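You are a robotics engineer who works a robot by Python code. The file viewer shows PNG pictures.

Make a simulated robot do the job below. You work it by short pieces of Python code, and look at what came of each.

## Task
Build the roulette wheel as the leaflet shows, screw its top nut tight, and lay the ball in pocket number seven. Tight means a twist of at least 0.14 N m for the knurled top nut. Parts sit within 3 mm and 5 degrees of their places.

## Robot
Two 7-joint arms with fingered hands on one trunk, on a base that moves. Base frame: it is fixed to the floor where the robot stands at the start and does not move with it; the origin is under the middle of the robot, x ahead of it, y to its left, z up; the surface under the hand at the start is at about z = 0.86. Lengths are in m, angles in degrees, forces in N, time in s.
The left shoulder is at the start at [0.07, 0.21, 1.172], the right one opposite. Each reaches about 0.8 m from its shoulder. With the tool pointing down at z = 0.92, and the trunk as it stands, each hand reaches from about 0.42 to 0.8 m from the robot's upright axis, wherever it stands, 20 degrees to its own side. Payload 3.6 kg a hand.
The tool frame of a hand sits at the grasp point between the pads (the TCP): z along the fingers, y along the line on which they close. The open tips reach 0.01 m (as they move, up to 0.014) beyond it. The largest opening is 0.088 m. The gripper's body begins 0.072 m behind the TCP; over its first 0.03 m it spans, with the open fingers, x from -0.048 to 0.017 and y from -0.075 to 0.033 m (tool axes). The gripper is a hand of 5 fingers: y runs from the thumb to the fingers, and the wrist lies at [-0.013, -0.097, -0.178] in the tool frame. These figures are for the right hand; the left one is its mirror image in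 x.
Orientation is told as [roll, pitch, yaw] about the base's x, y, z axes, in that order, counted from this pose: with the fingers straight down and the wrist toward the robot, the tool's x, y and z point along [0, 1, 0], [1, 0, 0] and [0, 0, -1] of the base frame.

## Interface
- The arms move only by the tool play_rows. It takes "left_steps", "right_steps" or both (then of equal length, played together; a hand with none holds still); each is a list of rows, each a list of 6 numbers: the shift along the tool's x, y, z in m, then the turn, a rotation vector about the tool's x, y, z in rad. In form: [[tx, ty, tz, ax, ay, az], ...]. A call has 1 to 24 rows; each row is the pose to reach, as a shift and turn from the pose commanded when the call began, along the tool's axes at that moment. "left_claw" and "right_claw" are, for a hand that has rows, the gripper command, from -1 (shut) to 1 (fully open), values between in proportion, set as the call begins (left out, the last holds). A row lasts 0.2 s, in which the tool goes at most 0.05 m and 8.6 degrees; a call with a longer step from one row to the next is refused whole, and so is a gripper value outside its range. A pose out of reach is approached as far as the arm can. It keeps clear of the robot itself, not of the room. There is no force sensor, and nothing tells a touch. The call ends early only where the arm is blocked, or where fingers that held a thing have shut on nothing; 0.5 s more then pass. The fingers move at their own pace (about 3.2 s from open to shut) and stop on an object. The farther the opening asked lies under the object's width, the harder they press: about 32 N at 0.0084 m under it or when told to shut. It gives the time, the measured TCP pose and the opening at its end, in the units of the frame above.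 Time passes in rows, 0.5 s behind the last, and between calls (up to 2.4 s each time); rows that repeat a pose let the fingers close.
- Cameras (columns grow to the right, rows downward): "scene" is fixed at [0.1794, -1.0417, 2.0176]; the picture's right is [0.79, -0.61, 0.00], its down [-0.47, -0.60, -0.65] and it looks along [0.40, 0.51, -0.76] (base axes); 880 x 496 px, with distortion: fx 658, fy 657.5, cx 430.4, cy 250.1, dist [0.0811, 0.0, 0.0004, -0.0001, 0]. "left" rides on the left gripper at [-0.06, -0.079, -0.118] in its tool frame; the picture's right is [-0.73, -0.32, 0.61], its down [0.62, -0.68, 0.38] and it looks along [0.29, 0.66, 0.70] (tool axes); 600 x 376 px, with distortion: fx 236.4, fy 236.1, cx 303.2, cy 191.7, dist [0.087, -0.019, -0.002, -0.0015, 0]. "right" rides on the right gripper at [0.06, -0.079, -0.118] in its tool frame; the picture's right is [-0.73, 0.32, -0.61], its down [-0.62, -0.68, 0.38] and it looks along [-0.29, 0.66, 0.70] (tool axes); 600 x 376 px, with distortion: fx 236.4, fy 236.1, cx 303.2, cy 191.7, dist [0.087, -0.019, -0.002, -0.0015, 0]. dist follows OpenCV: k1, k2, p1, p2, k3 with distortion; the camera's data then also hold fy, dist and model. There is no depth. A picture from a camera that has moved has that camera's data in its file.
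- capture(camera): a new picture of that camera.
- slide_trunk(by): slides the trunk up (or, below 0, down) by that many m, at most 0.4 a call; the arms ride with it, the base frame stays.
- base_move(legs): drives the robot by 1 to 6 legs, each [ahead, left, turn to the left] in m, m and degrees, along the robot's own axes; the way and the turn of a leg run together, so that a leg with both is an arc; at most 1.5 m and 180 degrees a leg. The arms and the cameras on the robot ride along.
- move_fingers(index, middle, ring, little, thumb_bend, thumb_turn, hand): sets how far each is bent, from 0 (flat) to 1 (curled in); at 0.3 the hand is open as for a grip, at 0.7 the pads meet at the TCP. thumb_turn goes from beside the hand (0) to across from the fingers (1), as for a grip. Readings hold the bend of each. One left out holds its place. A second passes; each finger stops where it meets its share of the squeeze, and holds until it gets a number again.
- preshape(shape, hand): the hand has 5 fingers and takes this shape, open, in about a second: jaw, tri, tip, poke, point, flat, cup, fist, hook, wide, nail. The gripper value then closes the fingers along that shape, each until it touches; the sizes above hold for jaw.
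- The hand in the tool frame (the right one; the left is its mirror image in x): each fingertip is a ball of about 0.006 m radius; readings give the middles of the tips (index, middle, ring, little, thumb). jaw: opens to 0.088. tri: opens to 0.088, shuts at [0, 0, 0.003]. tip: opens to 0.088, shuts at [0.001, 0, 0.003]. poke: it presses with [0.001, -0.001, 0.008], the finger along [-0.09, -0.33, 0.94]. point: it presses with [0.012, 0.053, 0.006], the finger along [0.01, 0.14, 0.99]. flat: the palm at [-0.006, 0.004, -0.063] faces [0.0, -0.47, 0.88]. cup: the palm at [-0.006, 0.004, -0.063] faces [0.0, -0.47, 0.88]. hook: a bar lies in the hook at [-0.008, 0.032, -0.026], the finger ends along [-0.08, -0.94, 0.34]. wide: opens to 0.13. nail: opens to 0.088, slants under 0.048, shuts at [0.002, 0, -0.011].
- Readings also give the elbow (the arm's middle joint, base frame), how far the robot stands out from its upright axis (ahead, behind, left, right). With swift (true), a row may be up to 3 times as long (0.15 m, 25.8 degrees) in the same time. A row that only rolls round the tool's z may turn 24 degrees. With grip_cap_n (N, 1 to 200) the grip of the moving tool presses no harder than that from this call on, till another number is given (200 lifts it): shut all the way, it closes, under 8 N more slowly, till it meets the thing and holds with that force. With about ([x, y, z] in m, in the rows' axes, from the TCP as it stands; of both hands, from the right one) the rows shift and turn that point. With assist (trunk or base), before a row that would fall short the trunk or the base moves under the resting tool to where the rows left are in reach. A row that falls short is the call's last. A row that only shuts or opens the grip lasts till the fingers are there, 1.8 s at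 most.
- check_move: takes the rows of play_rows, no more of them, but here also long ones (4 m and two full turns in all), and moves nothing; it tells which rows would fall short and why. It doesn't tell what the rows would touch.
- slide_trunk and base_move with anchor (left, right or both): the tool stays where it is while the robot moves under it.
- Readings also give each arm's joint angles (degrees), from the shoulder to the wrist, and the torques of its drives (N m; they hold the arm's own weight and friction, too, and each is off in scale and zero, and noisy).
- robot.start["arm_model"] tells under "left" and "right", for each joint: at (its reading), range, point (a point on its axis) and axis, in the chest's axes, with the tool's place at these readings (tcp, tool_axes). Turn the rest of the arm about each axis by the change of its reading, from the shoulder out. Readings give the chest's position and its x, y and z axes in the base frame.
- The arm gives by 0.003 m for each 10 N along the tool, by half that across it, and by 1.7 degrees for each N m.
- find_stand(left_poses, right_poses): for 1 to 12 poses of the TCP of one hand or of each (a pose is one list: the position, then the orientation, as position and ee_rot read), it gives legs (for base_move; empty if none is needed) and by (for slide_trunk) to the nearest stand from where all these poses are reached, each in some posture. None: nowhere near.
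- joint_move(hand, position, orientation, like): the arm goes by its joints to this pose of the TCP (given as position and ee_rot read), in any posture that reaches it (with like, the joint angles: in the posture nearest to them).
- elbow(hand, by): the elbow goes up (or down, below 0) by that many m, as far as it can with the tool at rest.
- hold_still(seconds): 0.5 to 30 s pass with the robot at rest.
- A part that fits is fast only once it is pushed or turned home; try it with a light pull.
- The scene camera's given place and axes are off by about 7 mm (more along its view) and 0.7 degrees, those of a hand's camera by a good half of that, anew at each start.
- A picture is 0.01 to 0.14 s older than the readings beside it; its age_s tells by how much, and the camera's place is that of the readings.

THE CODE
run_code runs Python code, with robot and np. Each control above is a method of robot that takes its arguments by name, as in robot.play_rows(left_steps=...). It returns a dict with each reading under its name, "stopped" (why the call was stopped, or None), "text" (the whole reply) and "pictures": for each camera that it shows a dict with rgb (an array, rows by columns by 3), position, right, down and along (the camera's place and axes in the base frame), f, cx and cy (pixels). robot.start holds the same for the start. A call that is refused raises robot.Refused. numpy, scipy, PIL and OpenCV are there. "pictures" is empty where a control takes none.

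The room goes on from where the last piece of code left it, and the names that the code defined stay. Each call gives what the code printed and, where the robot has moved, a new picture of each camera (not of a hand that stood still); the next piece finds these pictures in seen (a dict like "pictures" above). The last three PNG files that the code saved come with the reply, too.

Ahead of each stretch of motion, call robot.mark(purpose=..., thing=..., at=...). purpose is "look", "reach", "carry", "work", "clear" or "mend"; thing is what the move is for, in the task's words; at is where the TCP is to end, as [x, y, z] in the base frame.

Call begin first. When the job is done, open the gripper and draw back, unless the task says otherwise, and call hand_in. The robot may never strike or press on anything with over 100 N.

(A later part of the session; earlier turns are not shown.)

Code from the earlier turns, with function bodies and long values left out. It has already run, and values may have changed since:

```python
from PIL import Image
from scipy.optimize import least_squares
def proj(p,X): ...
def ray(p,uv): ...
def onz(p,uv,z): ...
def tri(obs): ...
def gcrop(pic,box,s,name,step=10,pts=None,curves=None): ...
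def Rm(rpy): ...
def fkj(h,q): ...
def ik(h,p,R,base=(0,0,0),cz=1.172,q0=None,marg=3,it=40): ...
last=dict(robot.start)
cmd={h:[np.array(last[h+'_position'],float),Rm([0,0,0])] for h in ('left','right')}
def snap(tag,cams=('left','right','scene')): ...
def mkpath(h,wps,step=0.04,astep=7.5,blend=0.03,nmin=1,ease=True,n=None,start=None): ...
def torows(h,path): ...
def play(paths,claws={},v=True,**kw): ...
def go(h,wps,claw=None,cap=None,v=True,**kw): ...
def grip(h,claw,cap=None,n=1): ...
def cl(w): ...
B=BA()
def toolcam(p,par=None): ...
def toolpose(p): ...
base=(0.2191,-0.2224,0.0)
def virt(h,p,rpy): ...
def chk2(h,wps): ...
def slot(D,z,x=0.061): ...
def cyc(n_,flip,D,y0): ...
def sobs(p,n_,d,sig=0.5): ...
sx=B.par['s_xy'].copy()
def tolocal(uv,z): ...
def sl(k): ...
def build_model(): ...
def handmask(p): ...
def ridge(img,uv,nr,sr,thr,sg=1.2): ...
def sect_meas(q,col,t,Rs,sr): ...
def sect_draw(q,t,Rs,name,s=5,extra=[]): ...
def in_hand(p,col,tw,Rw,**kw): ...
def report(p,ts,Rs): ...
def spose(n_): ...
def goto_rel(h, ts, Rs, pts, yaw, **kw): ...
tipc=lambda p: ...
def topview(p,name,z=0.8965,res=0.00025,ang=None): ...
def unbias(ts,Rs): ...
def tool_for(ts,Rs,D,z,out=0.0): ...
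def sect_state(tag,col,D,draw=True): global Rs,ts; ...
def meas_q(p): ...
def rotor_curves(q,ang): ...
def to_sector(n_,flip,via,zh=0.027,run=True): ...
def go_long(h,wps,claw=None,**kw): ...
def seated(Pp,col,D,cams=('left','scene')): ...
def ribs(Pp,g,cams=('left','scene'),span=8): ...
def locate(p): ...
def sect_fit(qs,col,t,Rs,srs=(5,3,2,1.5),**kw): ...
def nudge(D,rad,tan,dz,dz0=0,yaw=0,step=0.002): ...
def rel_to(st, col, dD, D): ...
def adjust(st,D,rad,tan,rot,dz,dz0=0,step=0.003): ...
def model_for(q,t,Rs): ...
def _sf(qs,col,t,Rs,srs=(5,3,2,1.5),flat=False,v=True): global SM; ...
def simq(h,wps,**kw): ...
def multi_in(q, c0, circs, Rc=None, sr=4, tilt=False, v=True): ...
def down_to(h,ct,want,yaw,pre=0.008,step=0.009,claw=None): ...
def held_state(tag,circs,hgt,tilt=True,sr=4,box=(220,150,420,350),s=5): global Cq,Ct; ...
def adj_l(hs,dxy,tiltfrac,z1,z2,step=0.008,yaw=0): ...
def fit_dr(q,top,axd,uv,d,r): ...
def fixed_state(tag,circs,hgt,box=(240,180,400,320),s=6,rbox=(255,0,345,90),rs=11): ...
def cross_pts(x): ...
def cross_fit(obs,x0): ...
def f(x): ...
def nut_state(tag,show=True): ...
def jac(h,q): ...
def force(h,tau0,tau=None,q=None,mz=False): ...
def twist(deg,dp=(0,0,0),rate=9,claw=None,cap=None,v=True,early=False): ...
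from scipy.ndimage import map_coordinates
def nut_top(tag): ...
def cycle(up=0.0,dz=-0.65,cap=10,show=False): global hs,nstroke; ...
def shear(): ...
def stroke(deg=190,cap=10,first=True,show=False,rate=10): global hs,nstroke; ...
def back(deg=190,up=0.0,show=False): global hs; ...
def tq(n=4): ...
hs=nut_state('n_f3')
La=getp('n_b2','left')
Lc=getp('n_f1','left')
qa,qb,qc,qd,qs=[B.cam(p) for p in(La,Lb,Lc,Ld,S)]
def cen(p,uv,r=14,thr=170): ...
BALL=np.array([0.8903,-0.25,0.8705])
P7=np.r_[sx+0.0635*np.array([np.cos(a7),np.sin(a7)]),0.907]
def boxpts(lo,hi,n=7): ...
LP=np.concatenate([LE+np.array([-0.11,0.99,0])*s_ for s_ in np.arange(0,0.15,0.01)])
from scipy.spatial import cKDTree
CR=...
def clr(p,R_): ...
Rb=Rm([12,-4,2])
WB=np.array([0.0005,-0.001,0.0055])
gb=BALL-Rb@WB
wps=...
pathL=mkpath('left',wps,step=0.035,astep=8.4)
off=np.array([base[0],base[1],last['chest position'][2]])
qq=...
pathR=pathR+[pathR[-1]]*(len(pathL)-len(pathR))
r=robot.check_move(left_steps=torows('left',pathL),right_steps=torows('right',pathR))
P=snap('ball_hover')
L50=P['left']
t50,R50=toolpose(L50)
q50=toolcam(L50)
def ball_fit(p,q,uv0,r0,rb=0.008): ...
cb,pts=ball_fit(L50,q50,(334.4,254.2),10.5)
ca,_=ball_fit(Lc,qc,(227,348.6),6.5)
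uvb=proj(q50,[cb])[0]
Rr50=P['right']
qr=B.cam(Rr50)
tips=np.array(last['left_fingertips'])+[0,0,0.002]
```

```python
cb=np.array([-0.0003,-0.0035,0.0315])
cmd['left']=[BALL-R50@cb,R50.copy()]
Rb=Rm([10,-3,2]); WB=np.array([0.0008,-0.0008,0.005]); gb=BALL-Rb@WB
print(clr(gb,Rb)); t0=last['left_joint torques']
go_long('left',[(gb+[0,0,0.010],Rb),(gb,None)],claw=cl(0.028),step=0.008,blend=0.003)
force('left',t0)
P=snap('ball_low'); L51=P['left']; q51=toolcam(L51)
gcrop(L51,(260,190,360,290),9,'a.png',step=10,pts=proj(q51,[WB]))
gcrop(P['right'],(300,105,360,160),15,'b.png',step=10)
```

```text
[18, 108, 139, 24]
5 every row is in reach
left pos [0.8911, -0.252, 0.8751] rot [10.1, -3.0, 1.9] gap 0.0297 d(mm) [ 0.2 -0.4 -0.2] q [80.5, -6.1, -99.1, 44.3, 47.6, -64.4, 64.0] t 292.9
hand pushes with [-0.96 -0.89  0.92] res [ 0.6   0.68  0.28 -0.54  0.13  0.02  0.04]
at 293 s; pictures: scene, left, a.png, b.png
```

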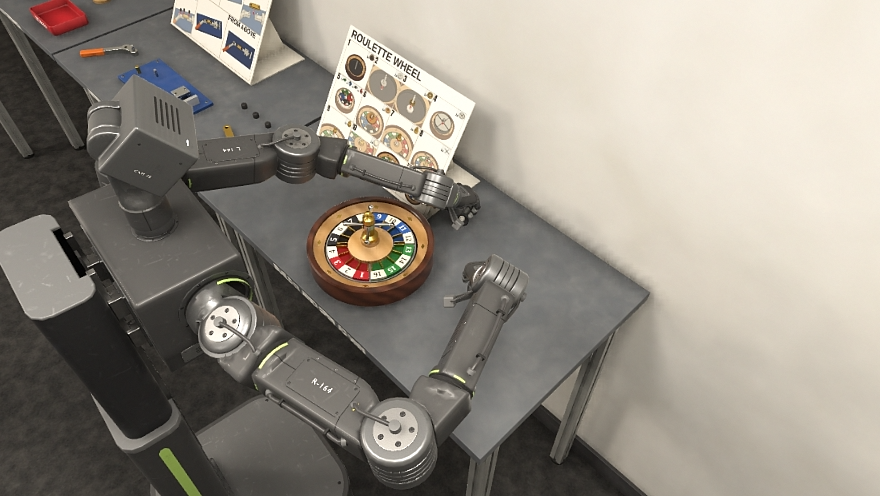

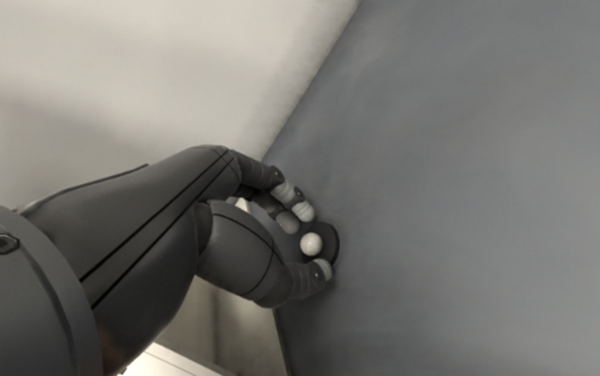

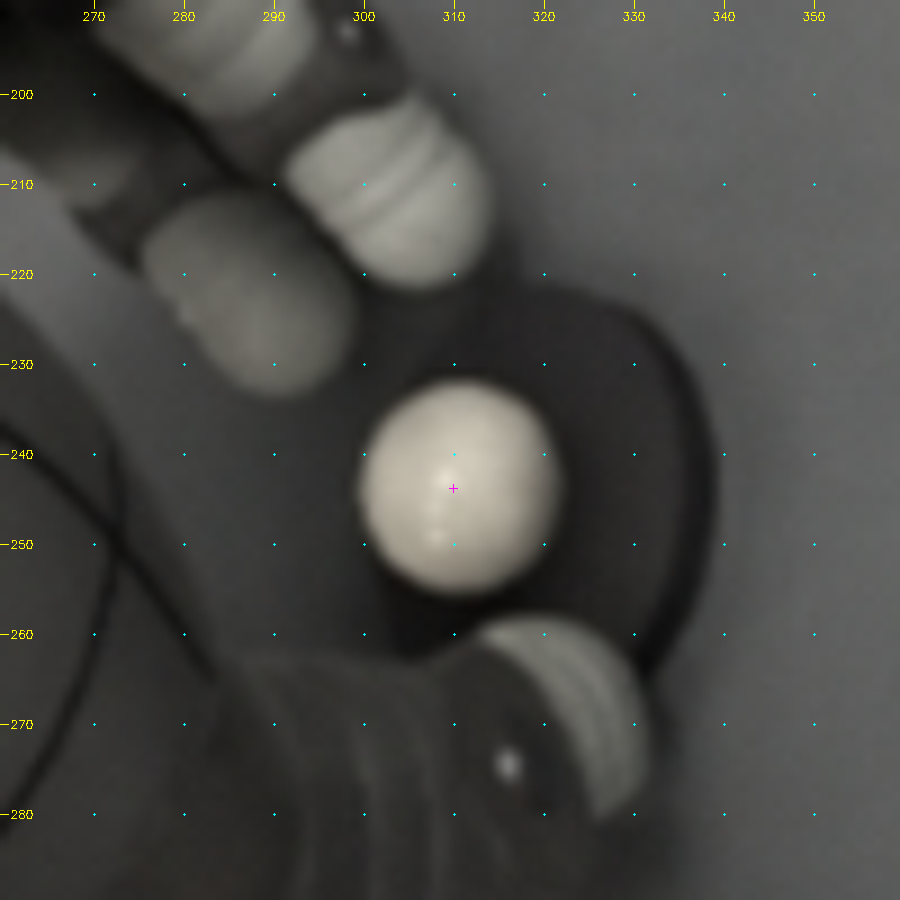

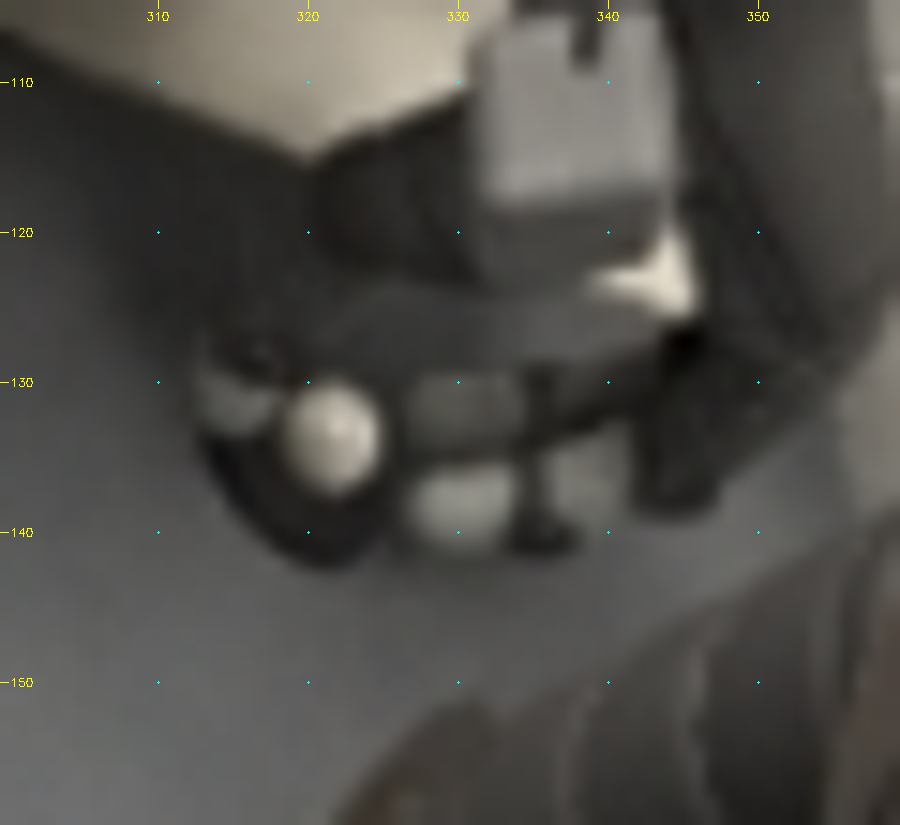

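```python
grip('left',-1,cap=5)
P=snap('ball_grip'); L52=P['left']; q52=toolcam(L52); print(last['left_fingertips'],last['left_joint torques'])
gcrop(L52,(260,190,360,290),9,'a.png',step=10,pts=proj(q52,[WB]))
gcrop(P['right'],(300,105,360,160),15,'b.png',step=10)
```

```text
left pos [0.891, -0.2522, 0.8754] rot [10.1, -3.0, 1.9] gap 0.0094 d(mm) [ 0.1 -0.6  0.1] q [80.5, -6.1, -99.1, 44.2, 47.7, -64.4, 63.9] t 295.1
[[-0.0077, 0.0074, 0.0027], [0.0072, 0.0081, 0.0029], [0.0207, -0.0063, -0.0499], [0.0299, -0.0058, -0.055], [-0.0001, -0.0138, 0.0023]] [16.61, -1.47, 3.57, 0.23, -0.33, 0.19, 0.24]
at 295 s; pictures: scene, left, a.png, b.png
```

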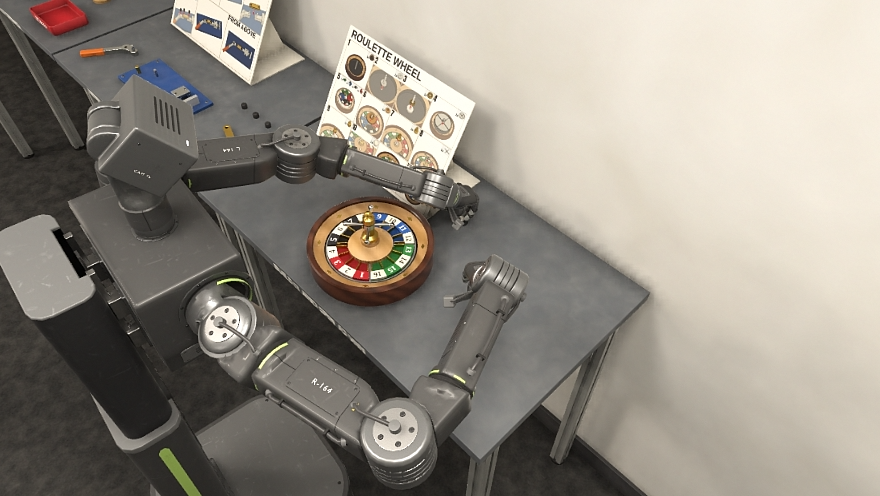

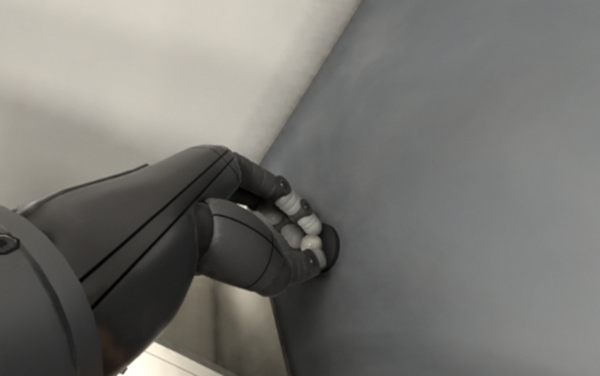

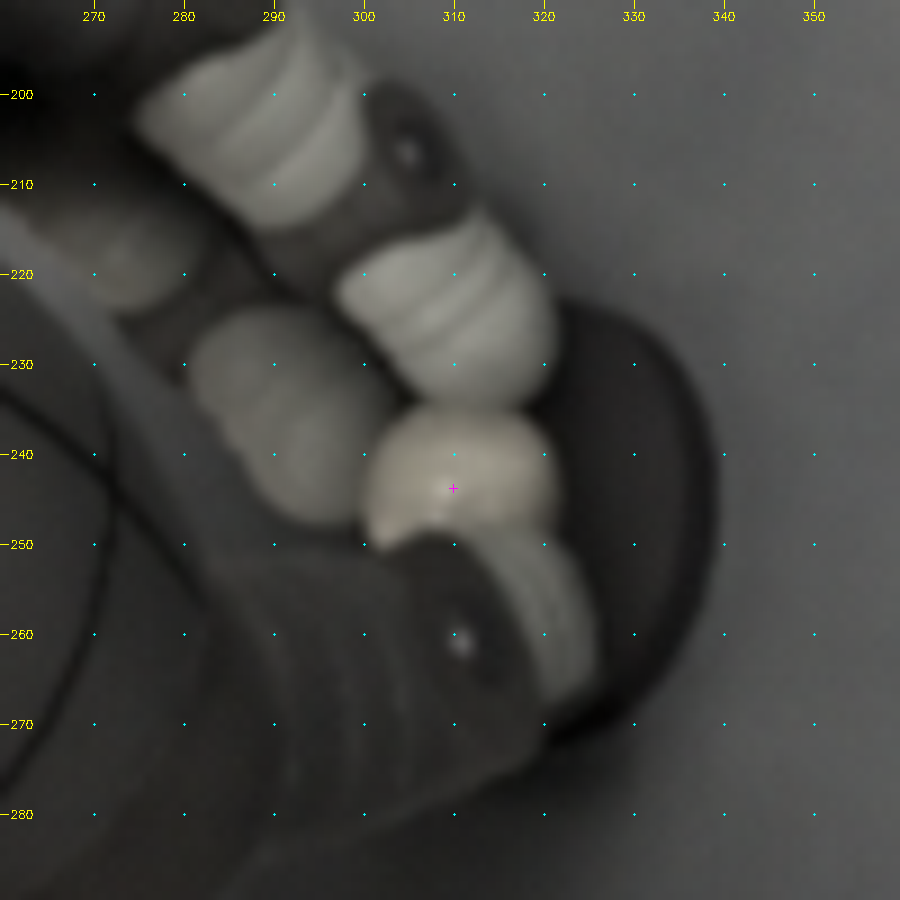

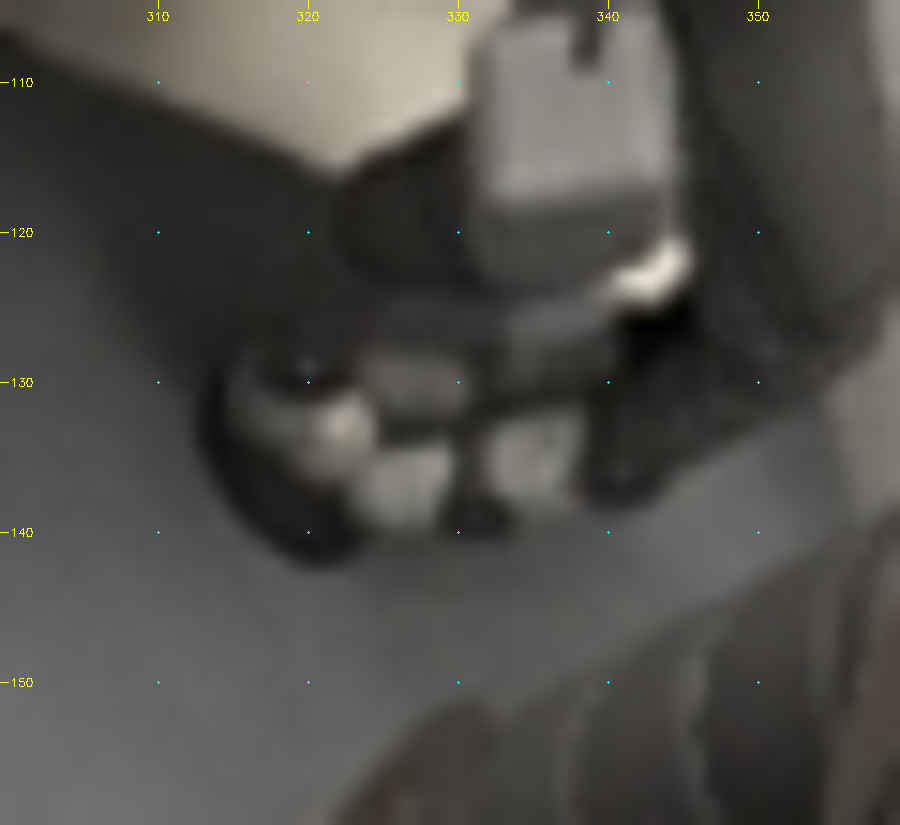

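```python
CB=onz(q52,(311.0,244.6),0.0035)[0]; print(CB)
R2=Rm([-12,0,5]); g2=np.r_[P7[:2],0.9185]-R2@CB; print(g2)
p0=cmd['left'][0].copy()
wps=[(p0+[0,-0.001,0.012],None),(p0+[-0.03,-0.010,0.07],None),(np.array([0.79,-0.215,0.985]),Rm([2,0,3])),(np.array([0.715,-0.135,0.995]),Rm([-8,0,5])),(g2+[0.004,0.018,0.058],R2),(g2+[0,0.005,0.016],None)]
path=mkpath('left',wps,step=0.024)
cs=np.array([clr(p_,R__) for p_,R__ in path]); print(len(path),cs.min(0),clr(g2,R2))
tipd=min(cKDTree(CR).query([p_+R__@[0,0,0.003] for p_,R__ in path])[0]); print(tipd)
r=robot.check_move(left_steps=torows('left',path+[(g2,R2)])); print(r['text'].split('\n')[0])
assert cs.min()>=12 and tipd>0.03 and 'every row' in r['text']
robot.mark(purpose='carry',thing='ball',at=[float(v) for v in g2])
play({'left':path})
P=snap('ball_over'); L53=P['left']; t53,R53=locate(L53); bw=t53+R53@CB; print('ball',bw,'P7',P7)
gcrop(L53,(240,160,440,360),5,'a.png',step=10,pts=np.r_[proj(B.cam(L53),[P7,np.r_[P7[:2],0.9185]]),proj(toolcam(L53),[CB])])
gcrop(P['scene'],(300,170,440,290),8,'b.png',step=0)
```

```text
[-0.0005 -0.0028  0.0035]
[ 0.663  -0.148   0.9218]
18 [19 15 40 22] [123, 13, 38, 7]
0.042164564772310884
every row is in reach
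left pos [0.6619, -0.1431, 0.9372] rot [-12.0, 0.0, 4.8] gap 0.0068 d(mm) [-1.1 -0.1 -0.6] q [102.7, 41.1, -116.1, 132.3, 43.6, -68.1, 113.8] t 299.4
located [ 0.663  -0.1418  0.9362] [-12.05  -0.01   4.93] vs cmd [-0.   1.2 -1.7] 39 0.15
ball [ 0.6603 -0.1432  0.9328] P7 [ 0.6603 -0.1495  0.907 ]
at 299 s; pictures: scene, left, a.png, b.png
```

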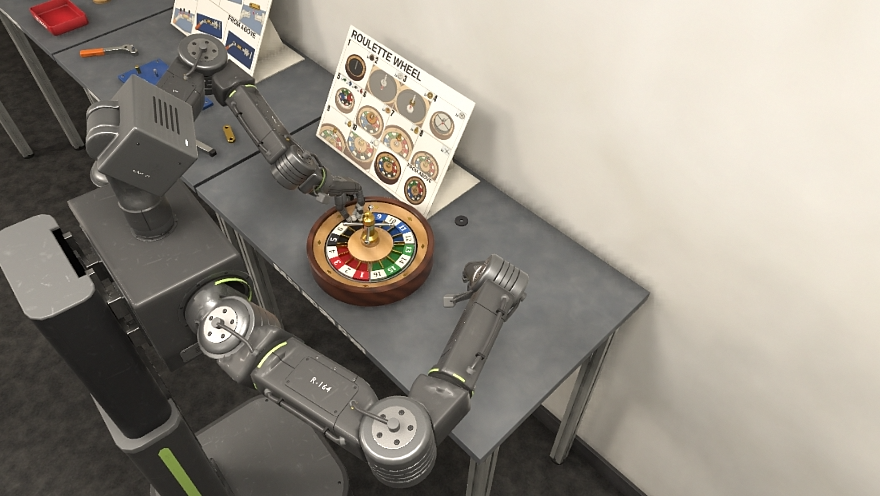

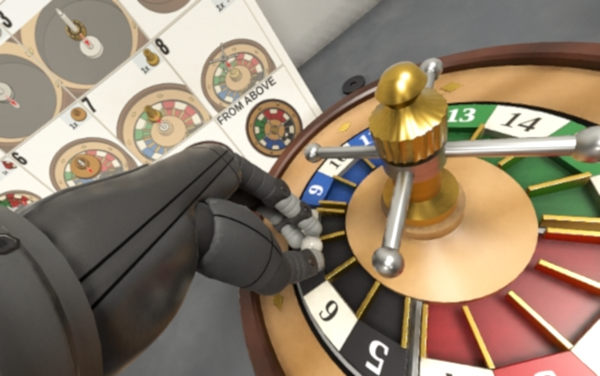

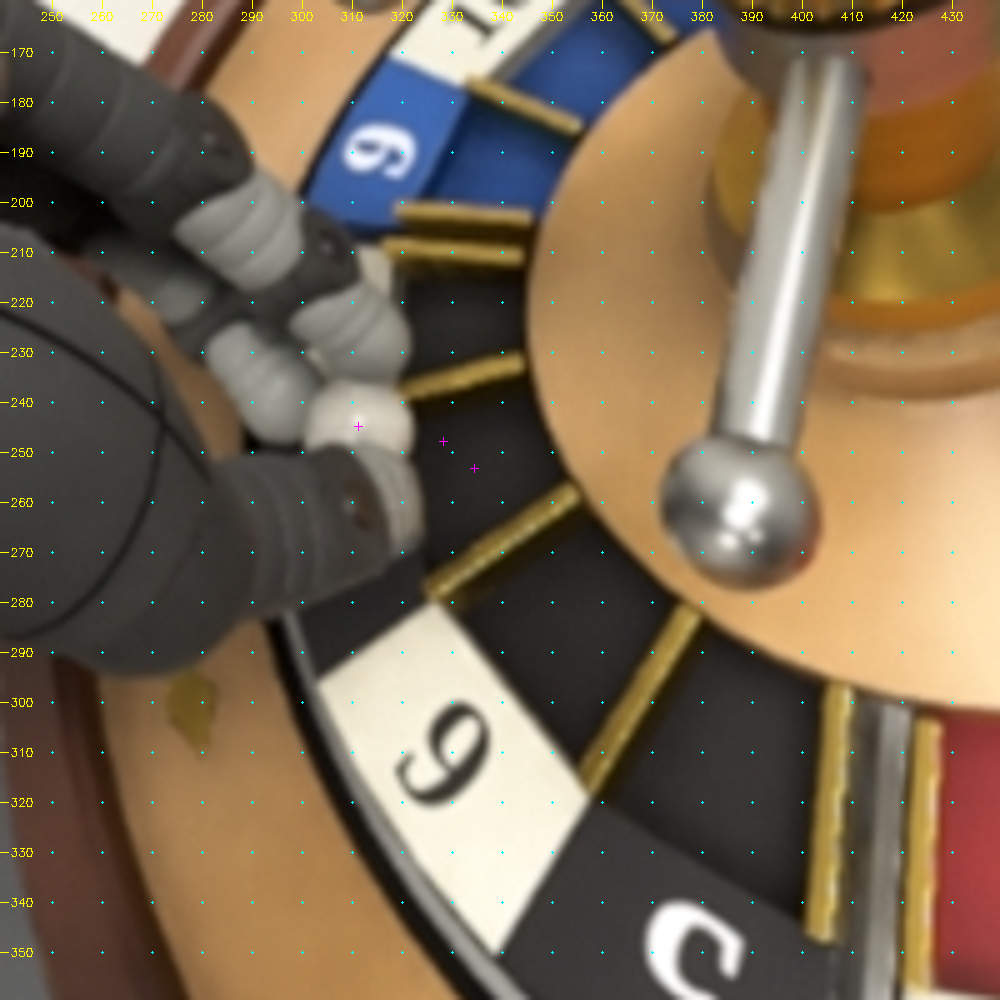

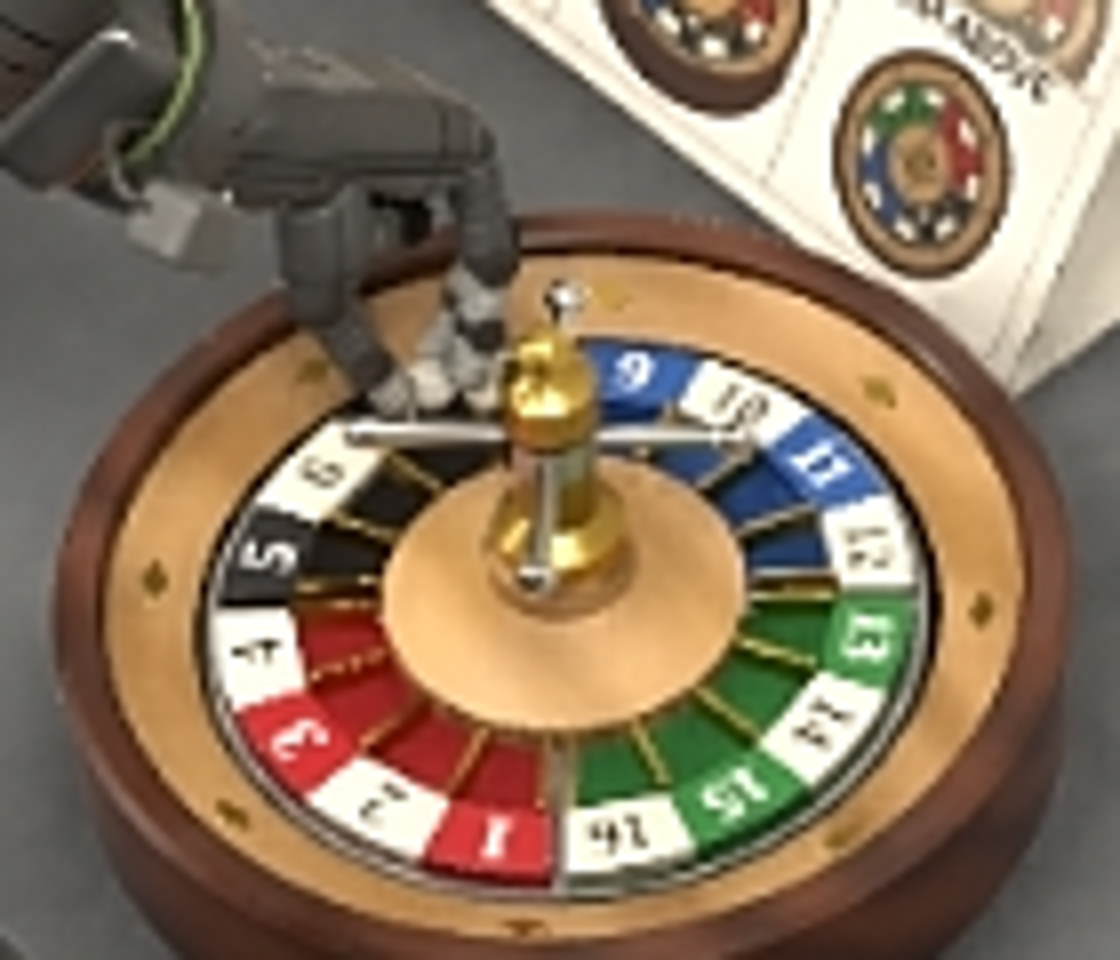

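```python
q53=B.cam(L53)
for a_,b_ in[((354.6,258.0),(431.5,268.5)),((325.3,278.2),(473.5,268.8)),((344,231.5),(429.5,298.7))]:
    X,res=tri([(q53,a_),(qd,b_)]); print(X,np.hypot(*(X[:2]-sx)),res)
tips=np.array(last['left_fingertips']); print(tips)
gz=np.r_[P7[:2],0.9175]-R2@CB; print(gz+tips@R2.T, clr(gz,R2))
gcrop(L53,(355,50,475,250),5,'a.png',step=0)
```

```text
[ 0.6498 -0.1617  0.9098] 0.05182994352974027 [array([ 0., -0.]), array([ 0., -0.])]
[ 0.6459 -0.1381  0.9099] 0.07574032282499556 [array([-0.1,  0.3]), array([-0.3,  0.2])]
[ 0.6701 -0.1626  0.9102] 0.051880813254524205 [array([-0.,  0.]), array([-0.,  0.])]
[[-0.0072  0.0068  0.003 ]
 [ 0.0072  0.0081  0.0029]
 [ 0.022  -0.0039 -0.0531]
 [ 0.0301 -0.006  -0.0572]
 [ 0.0008 -0.0114  0.0023]]
[[ 0.6704 -0.1551  0.9194]
 [ 0.6705 -0.1409  0.9165]
 [ 0.6562 -0.1159  0.9682]
 [ 0.6534 -0.1074  0.9705]
 [ 0.6516 -0.1487  0.9184]] [122, 14, 38, 6]
at 299 s; pictures: a.png
```

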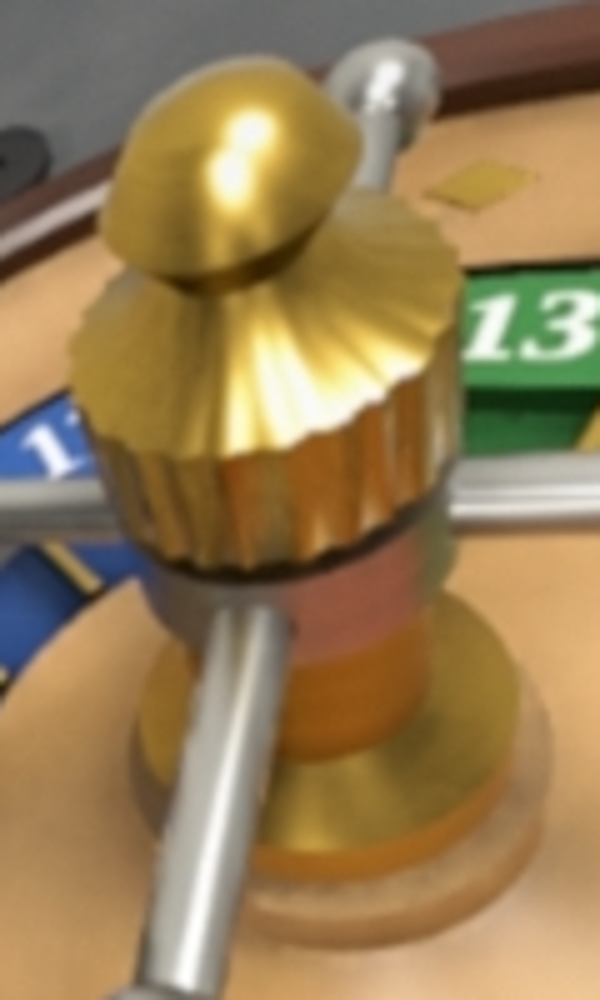

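```python
cmd['left']=[t53.copy(),R53.copy()]
R3=Rm([-11,0,5]); g3=np.r_[P7[:2]+[0,-0.0005],0.9188]-R3@CB; print(clr(g3,R3)); t0=last['left_joint torques']
go('left',[(g3+[0,0.0005,0.005],R3),(g3,None)],step=0.006,blend=0.002)
force('left',t0)
P=snap('ball_in'); L54=P['left']; t54,R54=locate(L54); bw=t54+R54@CB; print('ball',bw,'P7',P7)
gcrop(L54,(260,190,380,310),8,'a.png',step=10,pts=np.r_[proj(B.cam(L54),[P7]),proj(toolcam(L54),[CB])])
```

```text
[123, 12, 37, 9]
left pos [0.6624, -0.15, 0.9243] rot [-11.2, -0.2, 4.9] gap 0.0077 d(mm) [-0.6 -1.4  2.2] q [101.6, 38.2, -117.4, 131.1, 41.8, -68.9, 115.9] t 300.7
hand pushes with [ 0.55 -0.01 -0.42] res [-0.21  0.19  0.1  -0.02  0.    0.   -0.01]
located [ 0.6632 -0.1491  0.9228] [-11.15  -0.18   4.96] vs cmd [ 0.2 -0.5  0.6] 32 0.15
ball [ 0.6605 -0.1505  0.9194] P7 [ 0.6603 -0.1495  0.907 ]
at 301 s; pictures: scene, left, a.png
```

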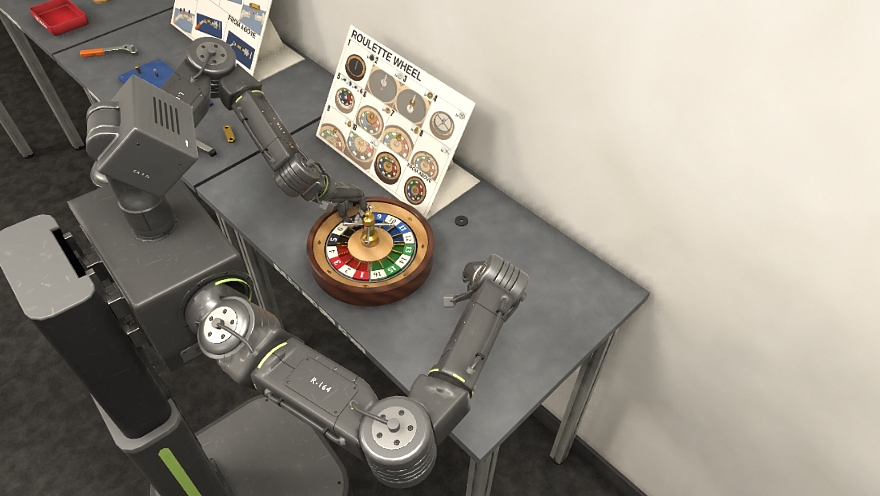

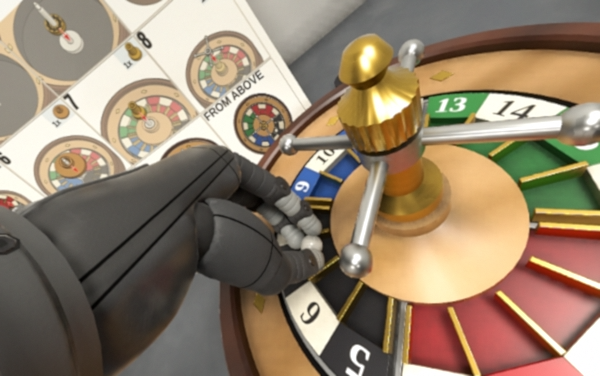

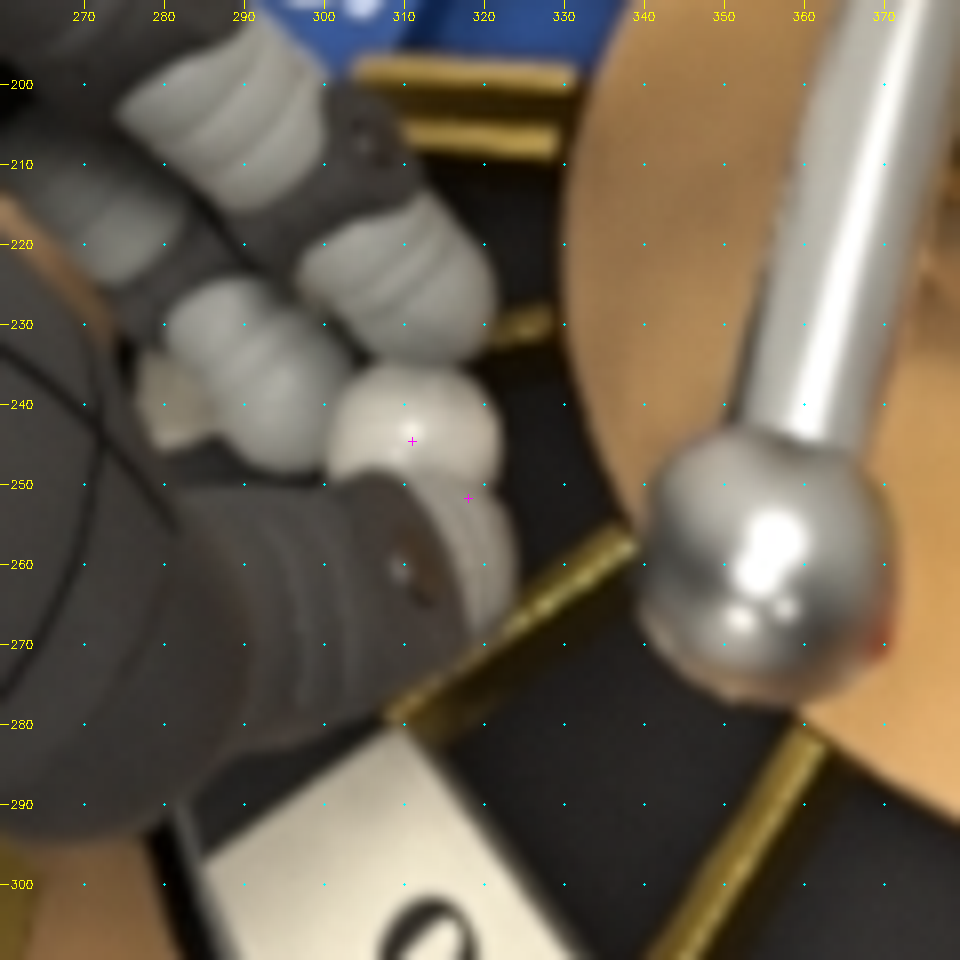

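```python
robot.mark(purpose='clear',thing='ball',at=[0.62,0.0,1.03])
grip('left',cl(0.022))
P=snap('ball_rel'); L55=P['left']; t55,R55=locate(L55)
gcrop(L55,(260,190,380,310),8,'a.png',step=10,pts=proj(B.cam(L55),[P7]))
```

```text
left pos [0.6627, -0.1502, 0.924] rot [-11.2, -0.2, 4.9] gap 0.0231 d(mm) [-0.3 -1.6  1.9] q [101.5, 38.2, -117.4, 131.0, 41.8, -68.8, 115.9] t 302.4
located [ 0.6635 -0.1493  0.9223] [-11.18  -0.18   4.95] vs cmd [ 0.6 -0.7  0.1] 33 0.21
at 302 s; pictures: scene, left, a.png
```

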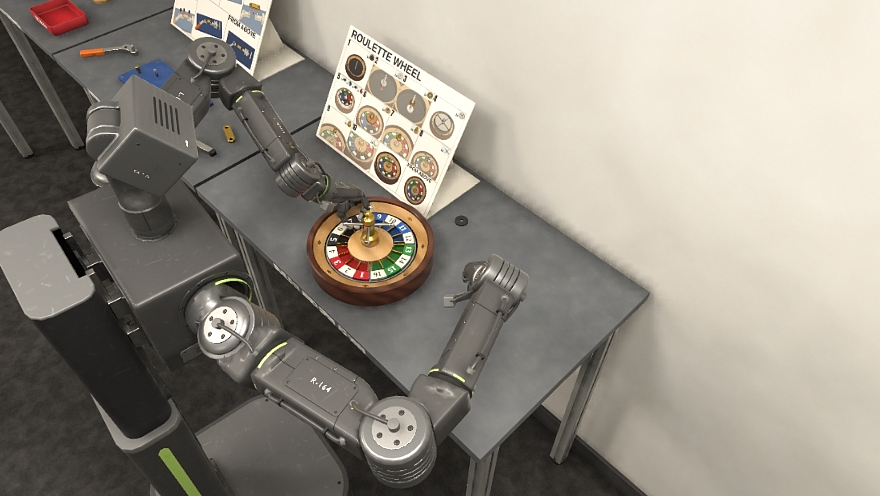

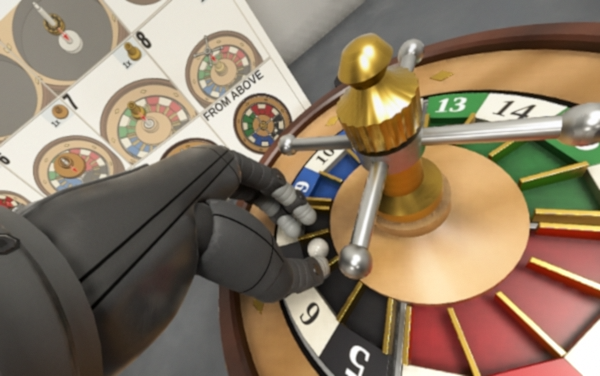

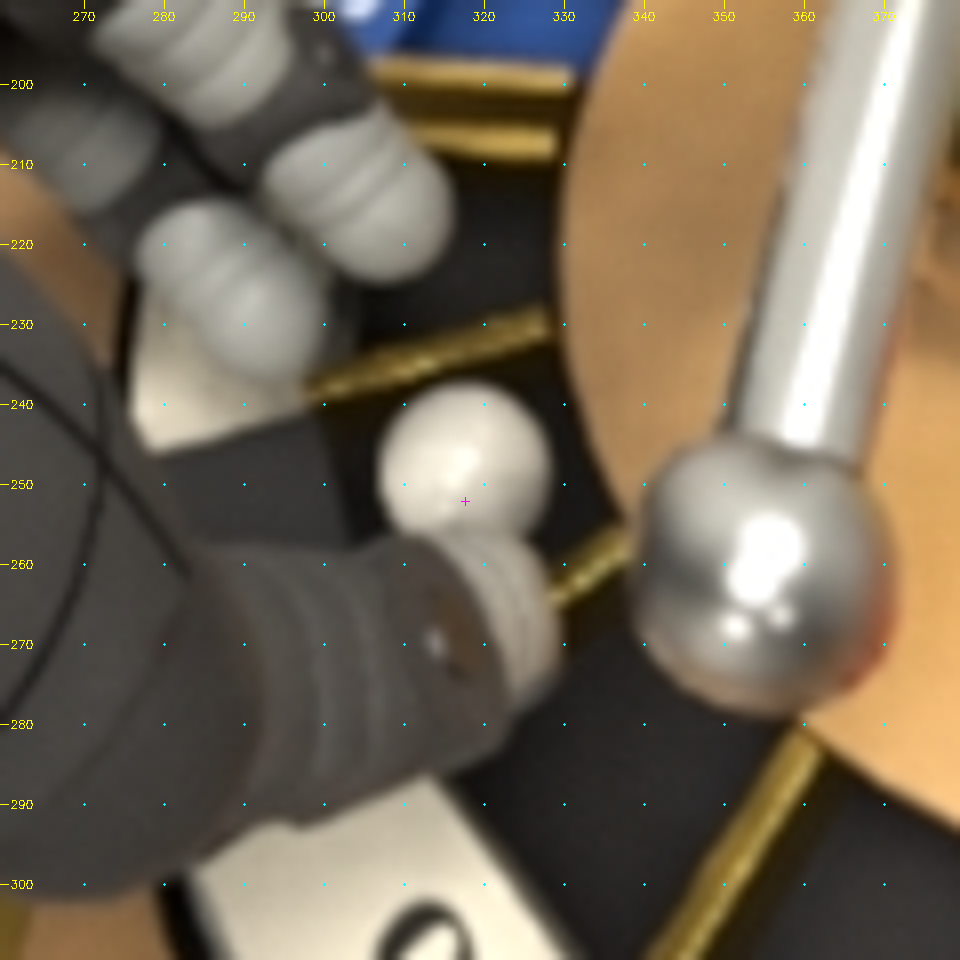

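```python
p0=cmd['left'][0].copy()
wps=[(p0+[0,0.004,0.016],None),(p0+[0,0.025,0.06],None),(np.array([0.63,-0.02,1.03]),Rm([0,0,-15]))]
path=mkpath('left',wps,step=0.028); print(np.array([clr(p_,R__) for p_,R__ in path]).min(0))
go_long('left',wps,claw=1.0,step=0.028)
P=snap('final'); Lf=P['left']; locate(Lf)
Image.fromarray(Lf['rgb']).resize((1200,752),Image.BICUBIC).save('a.png')
gcrop(P['scene'],(300,180,440,310),8,'b.png',step=0)
S0=robot.start['pictures']['scene']['rgb']
Image.fromarray(np.vstack([S0,P['scene']['rgb']])).save('c.png')
```

```text
[131  13  41  22]
8 every row is in reach
left pos [0.6301, -0.0206, 1.0329] rot [0.0, 0.1, -15.1] gap 0.081 d(mm) [ 0.1 -0.6  2.9] q [124.4, 71.0, -116.6, 140.3, 70.2, -64.1, 59.5] t 304.6
located [ 0.6294 -0.0197  1.03  ] [  0.05   0.2  -15.06] vs cmd [-0.6  0.3 -0. ] 68 0.21
at 306 s; pictures: scene, left, a.png, b.png, c.png
```

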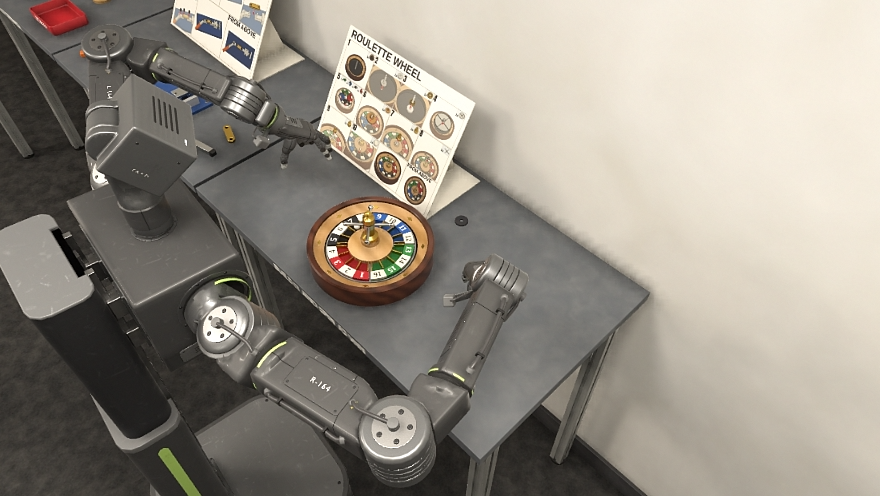

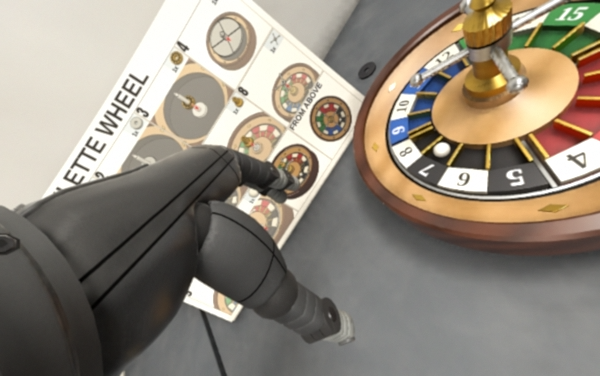

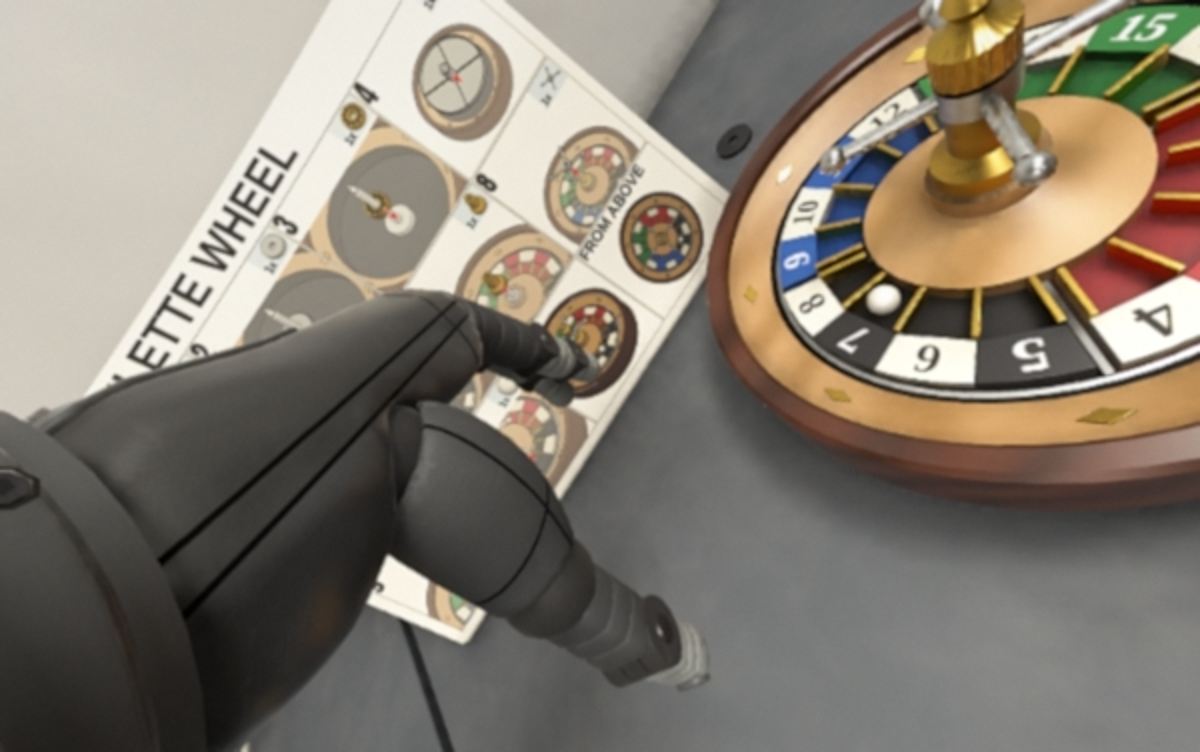

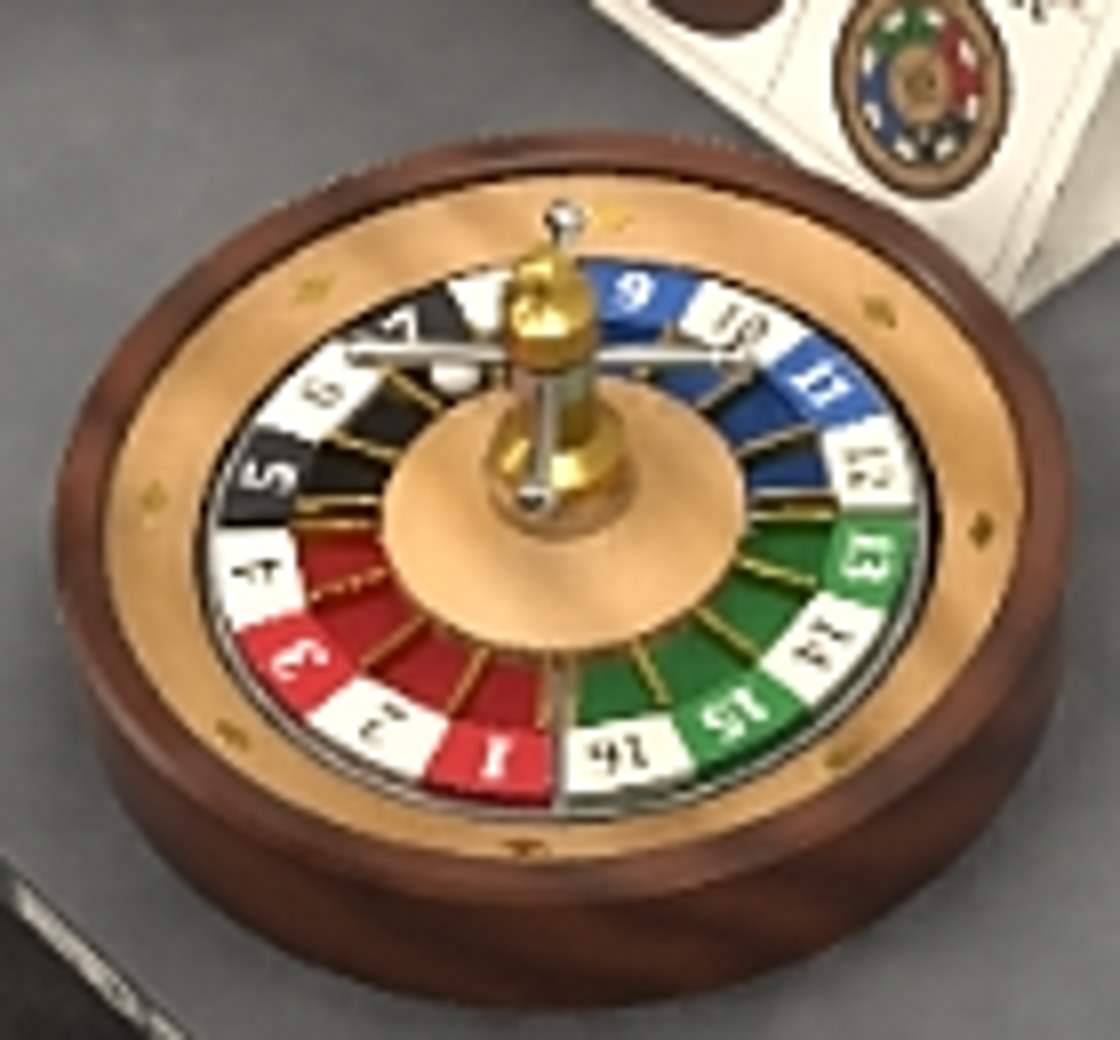

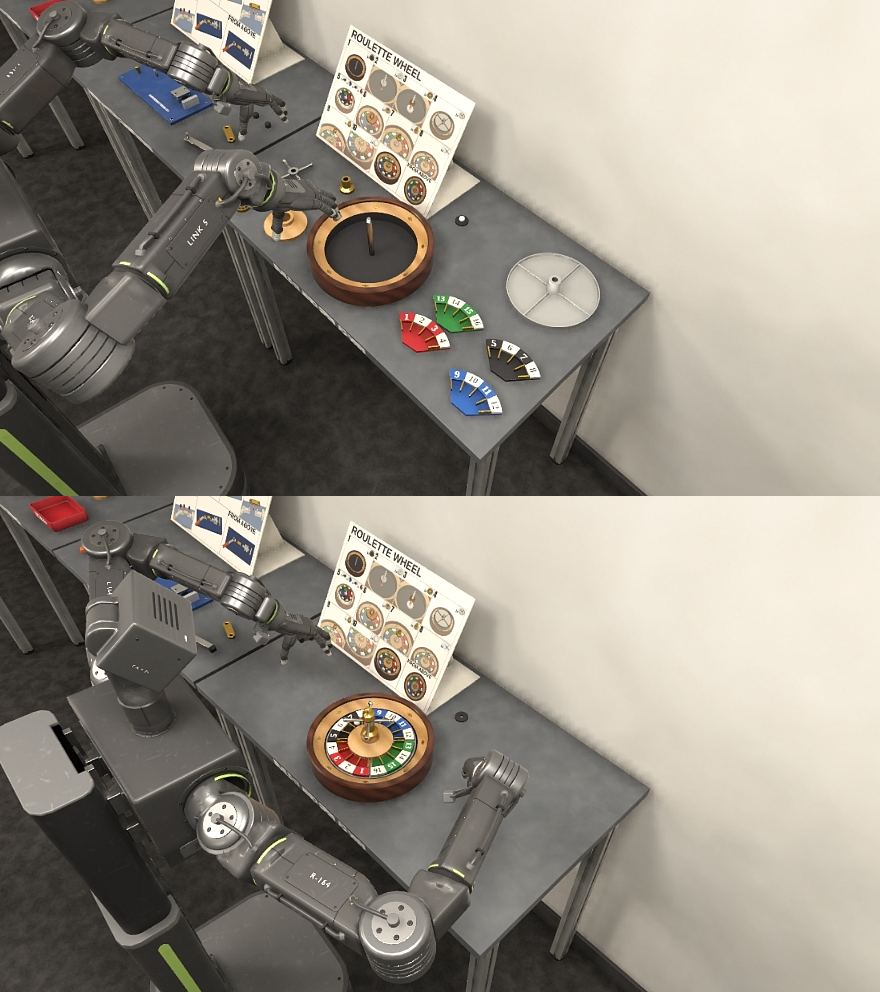

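Request:
hand_in()

```text
Handed in.
```

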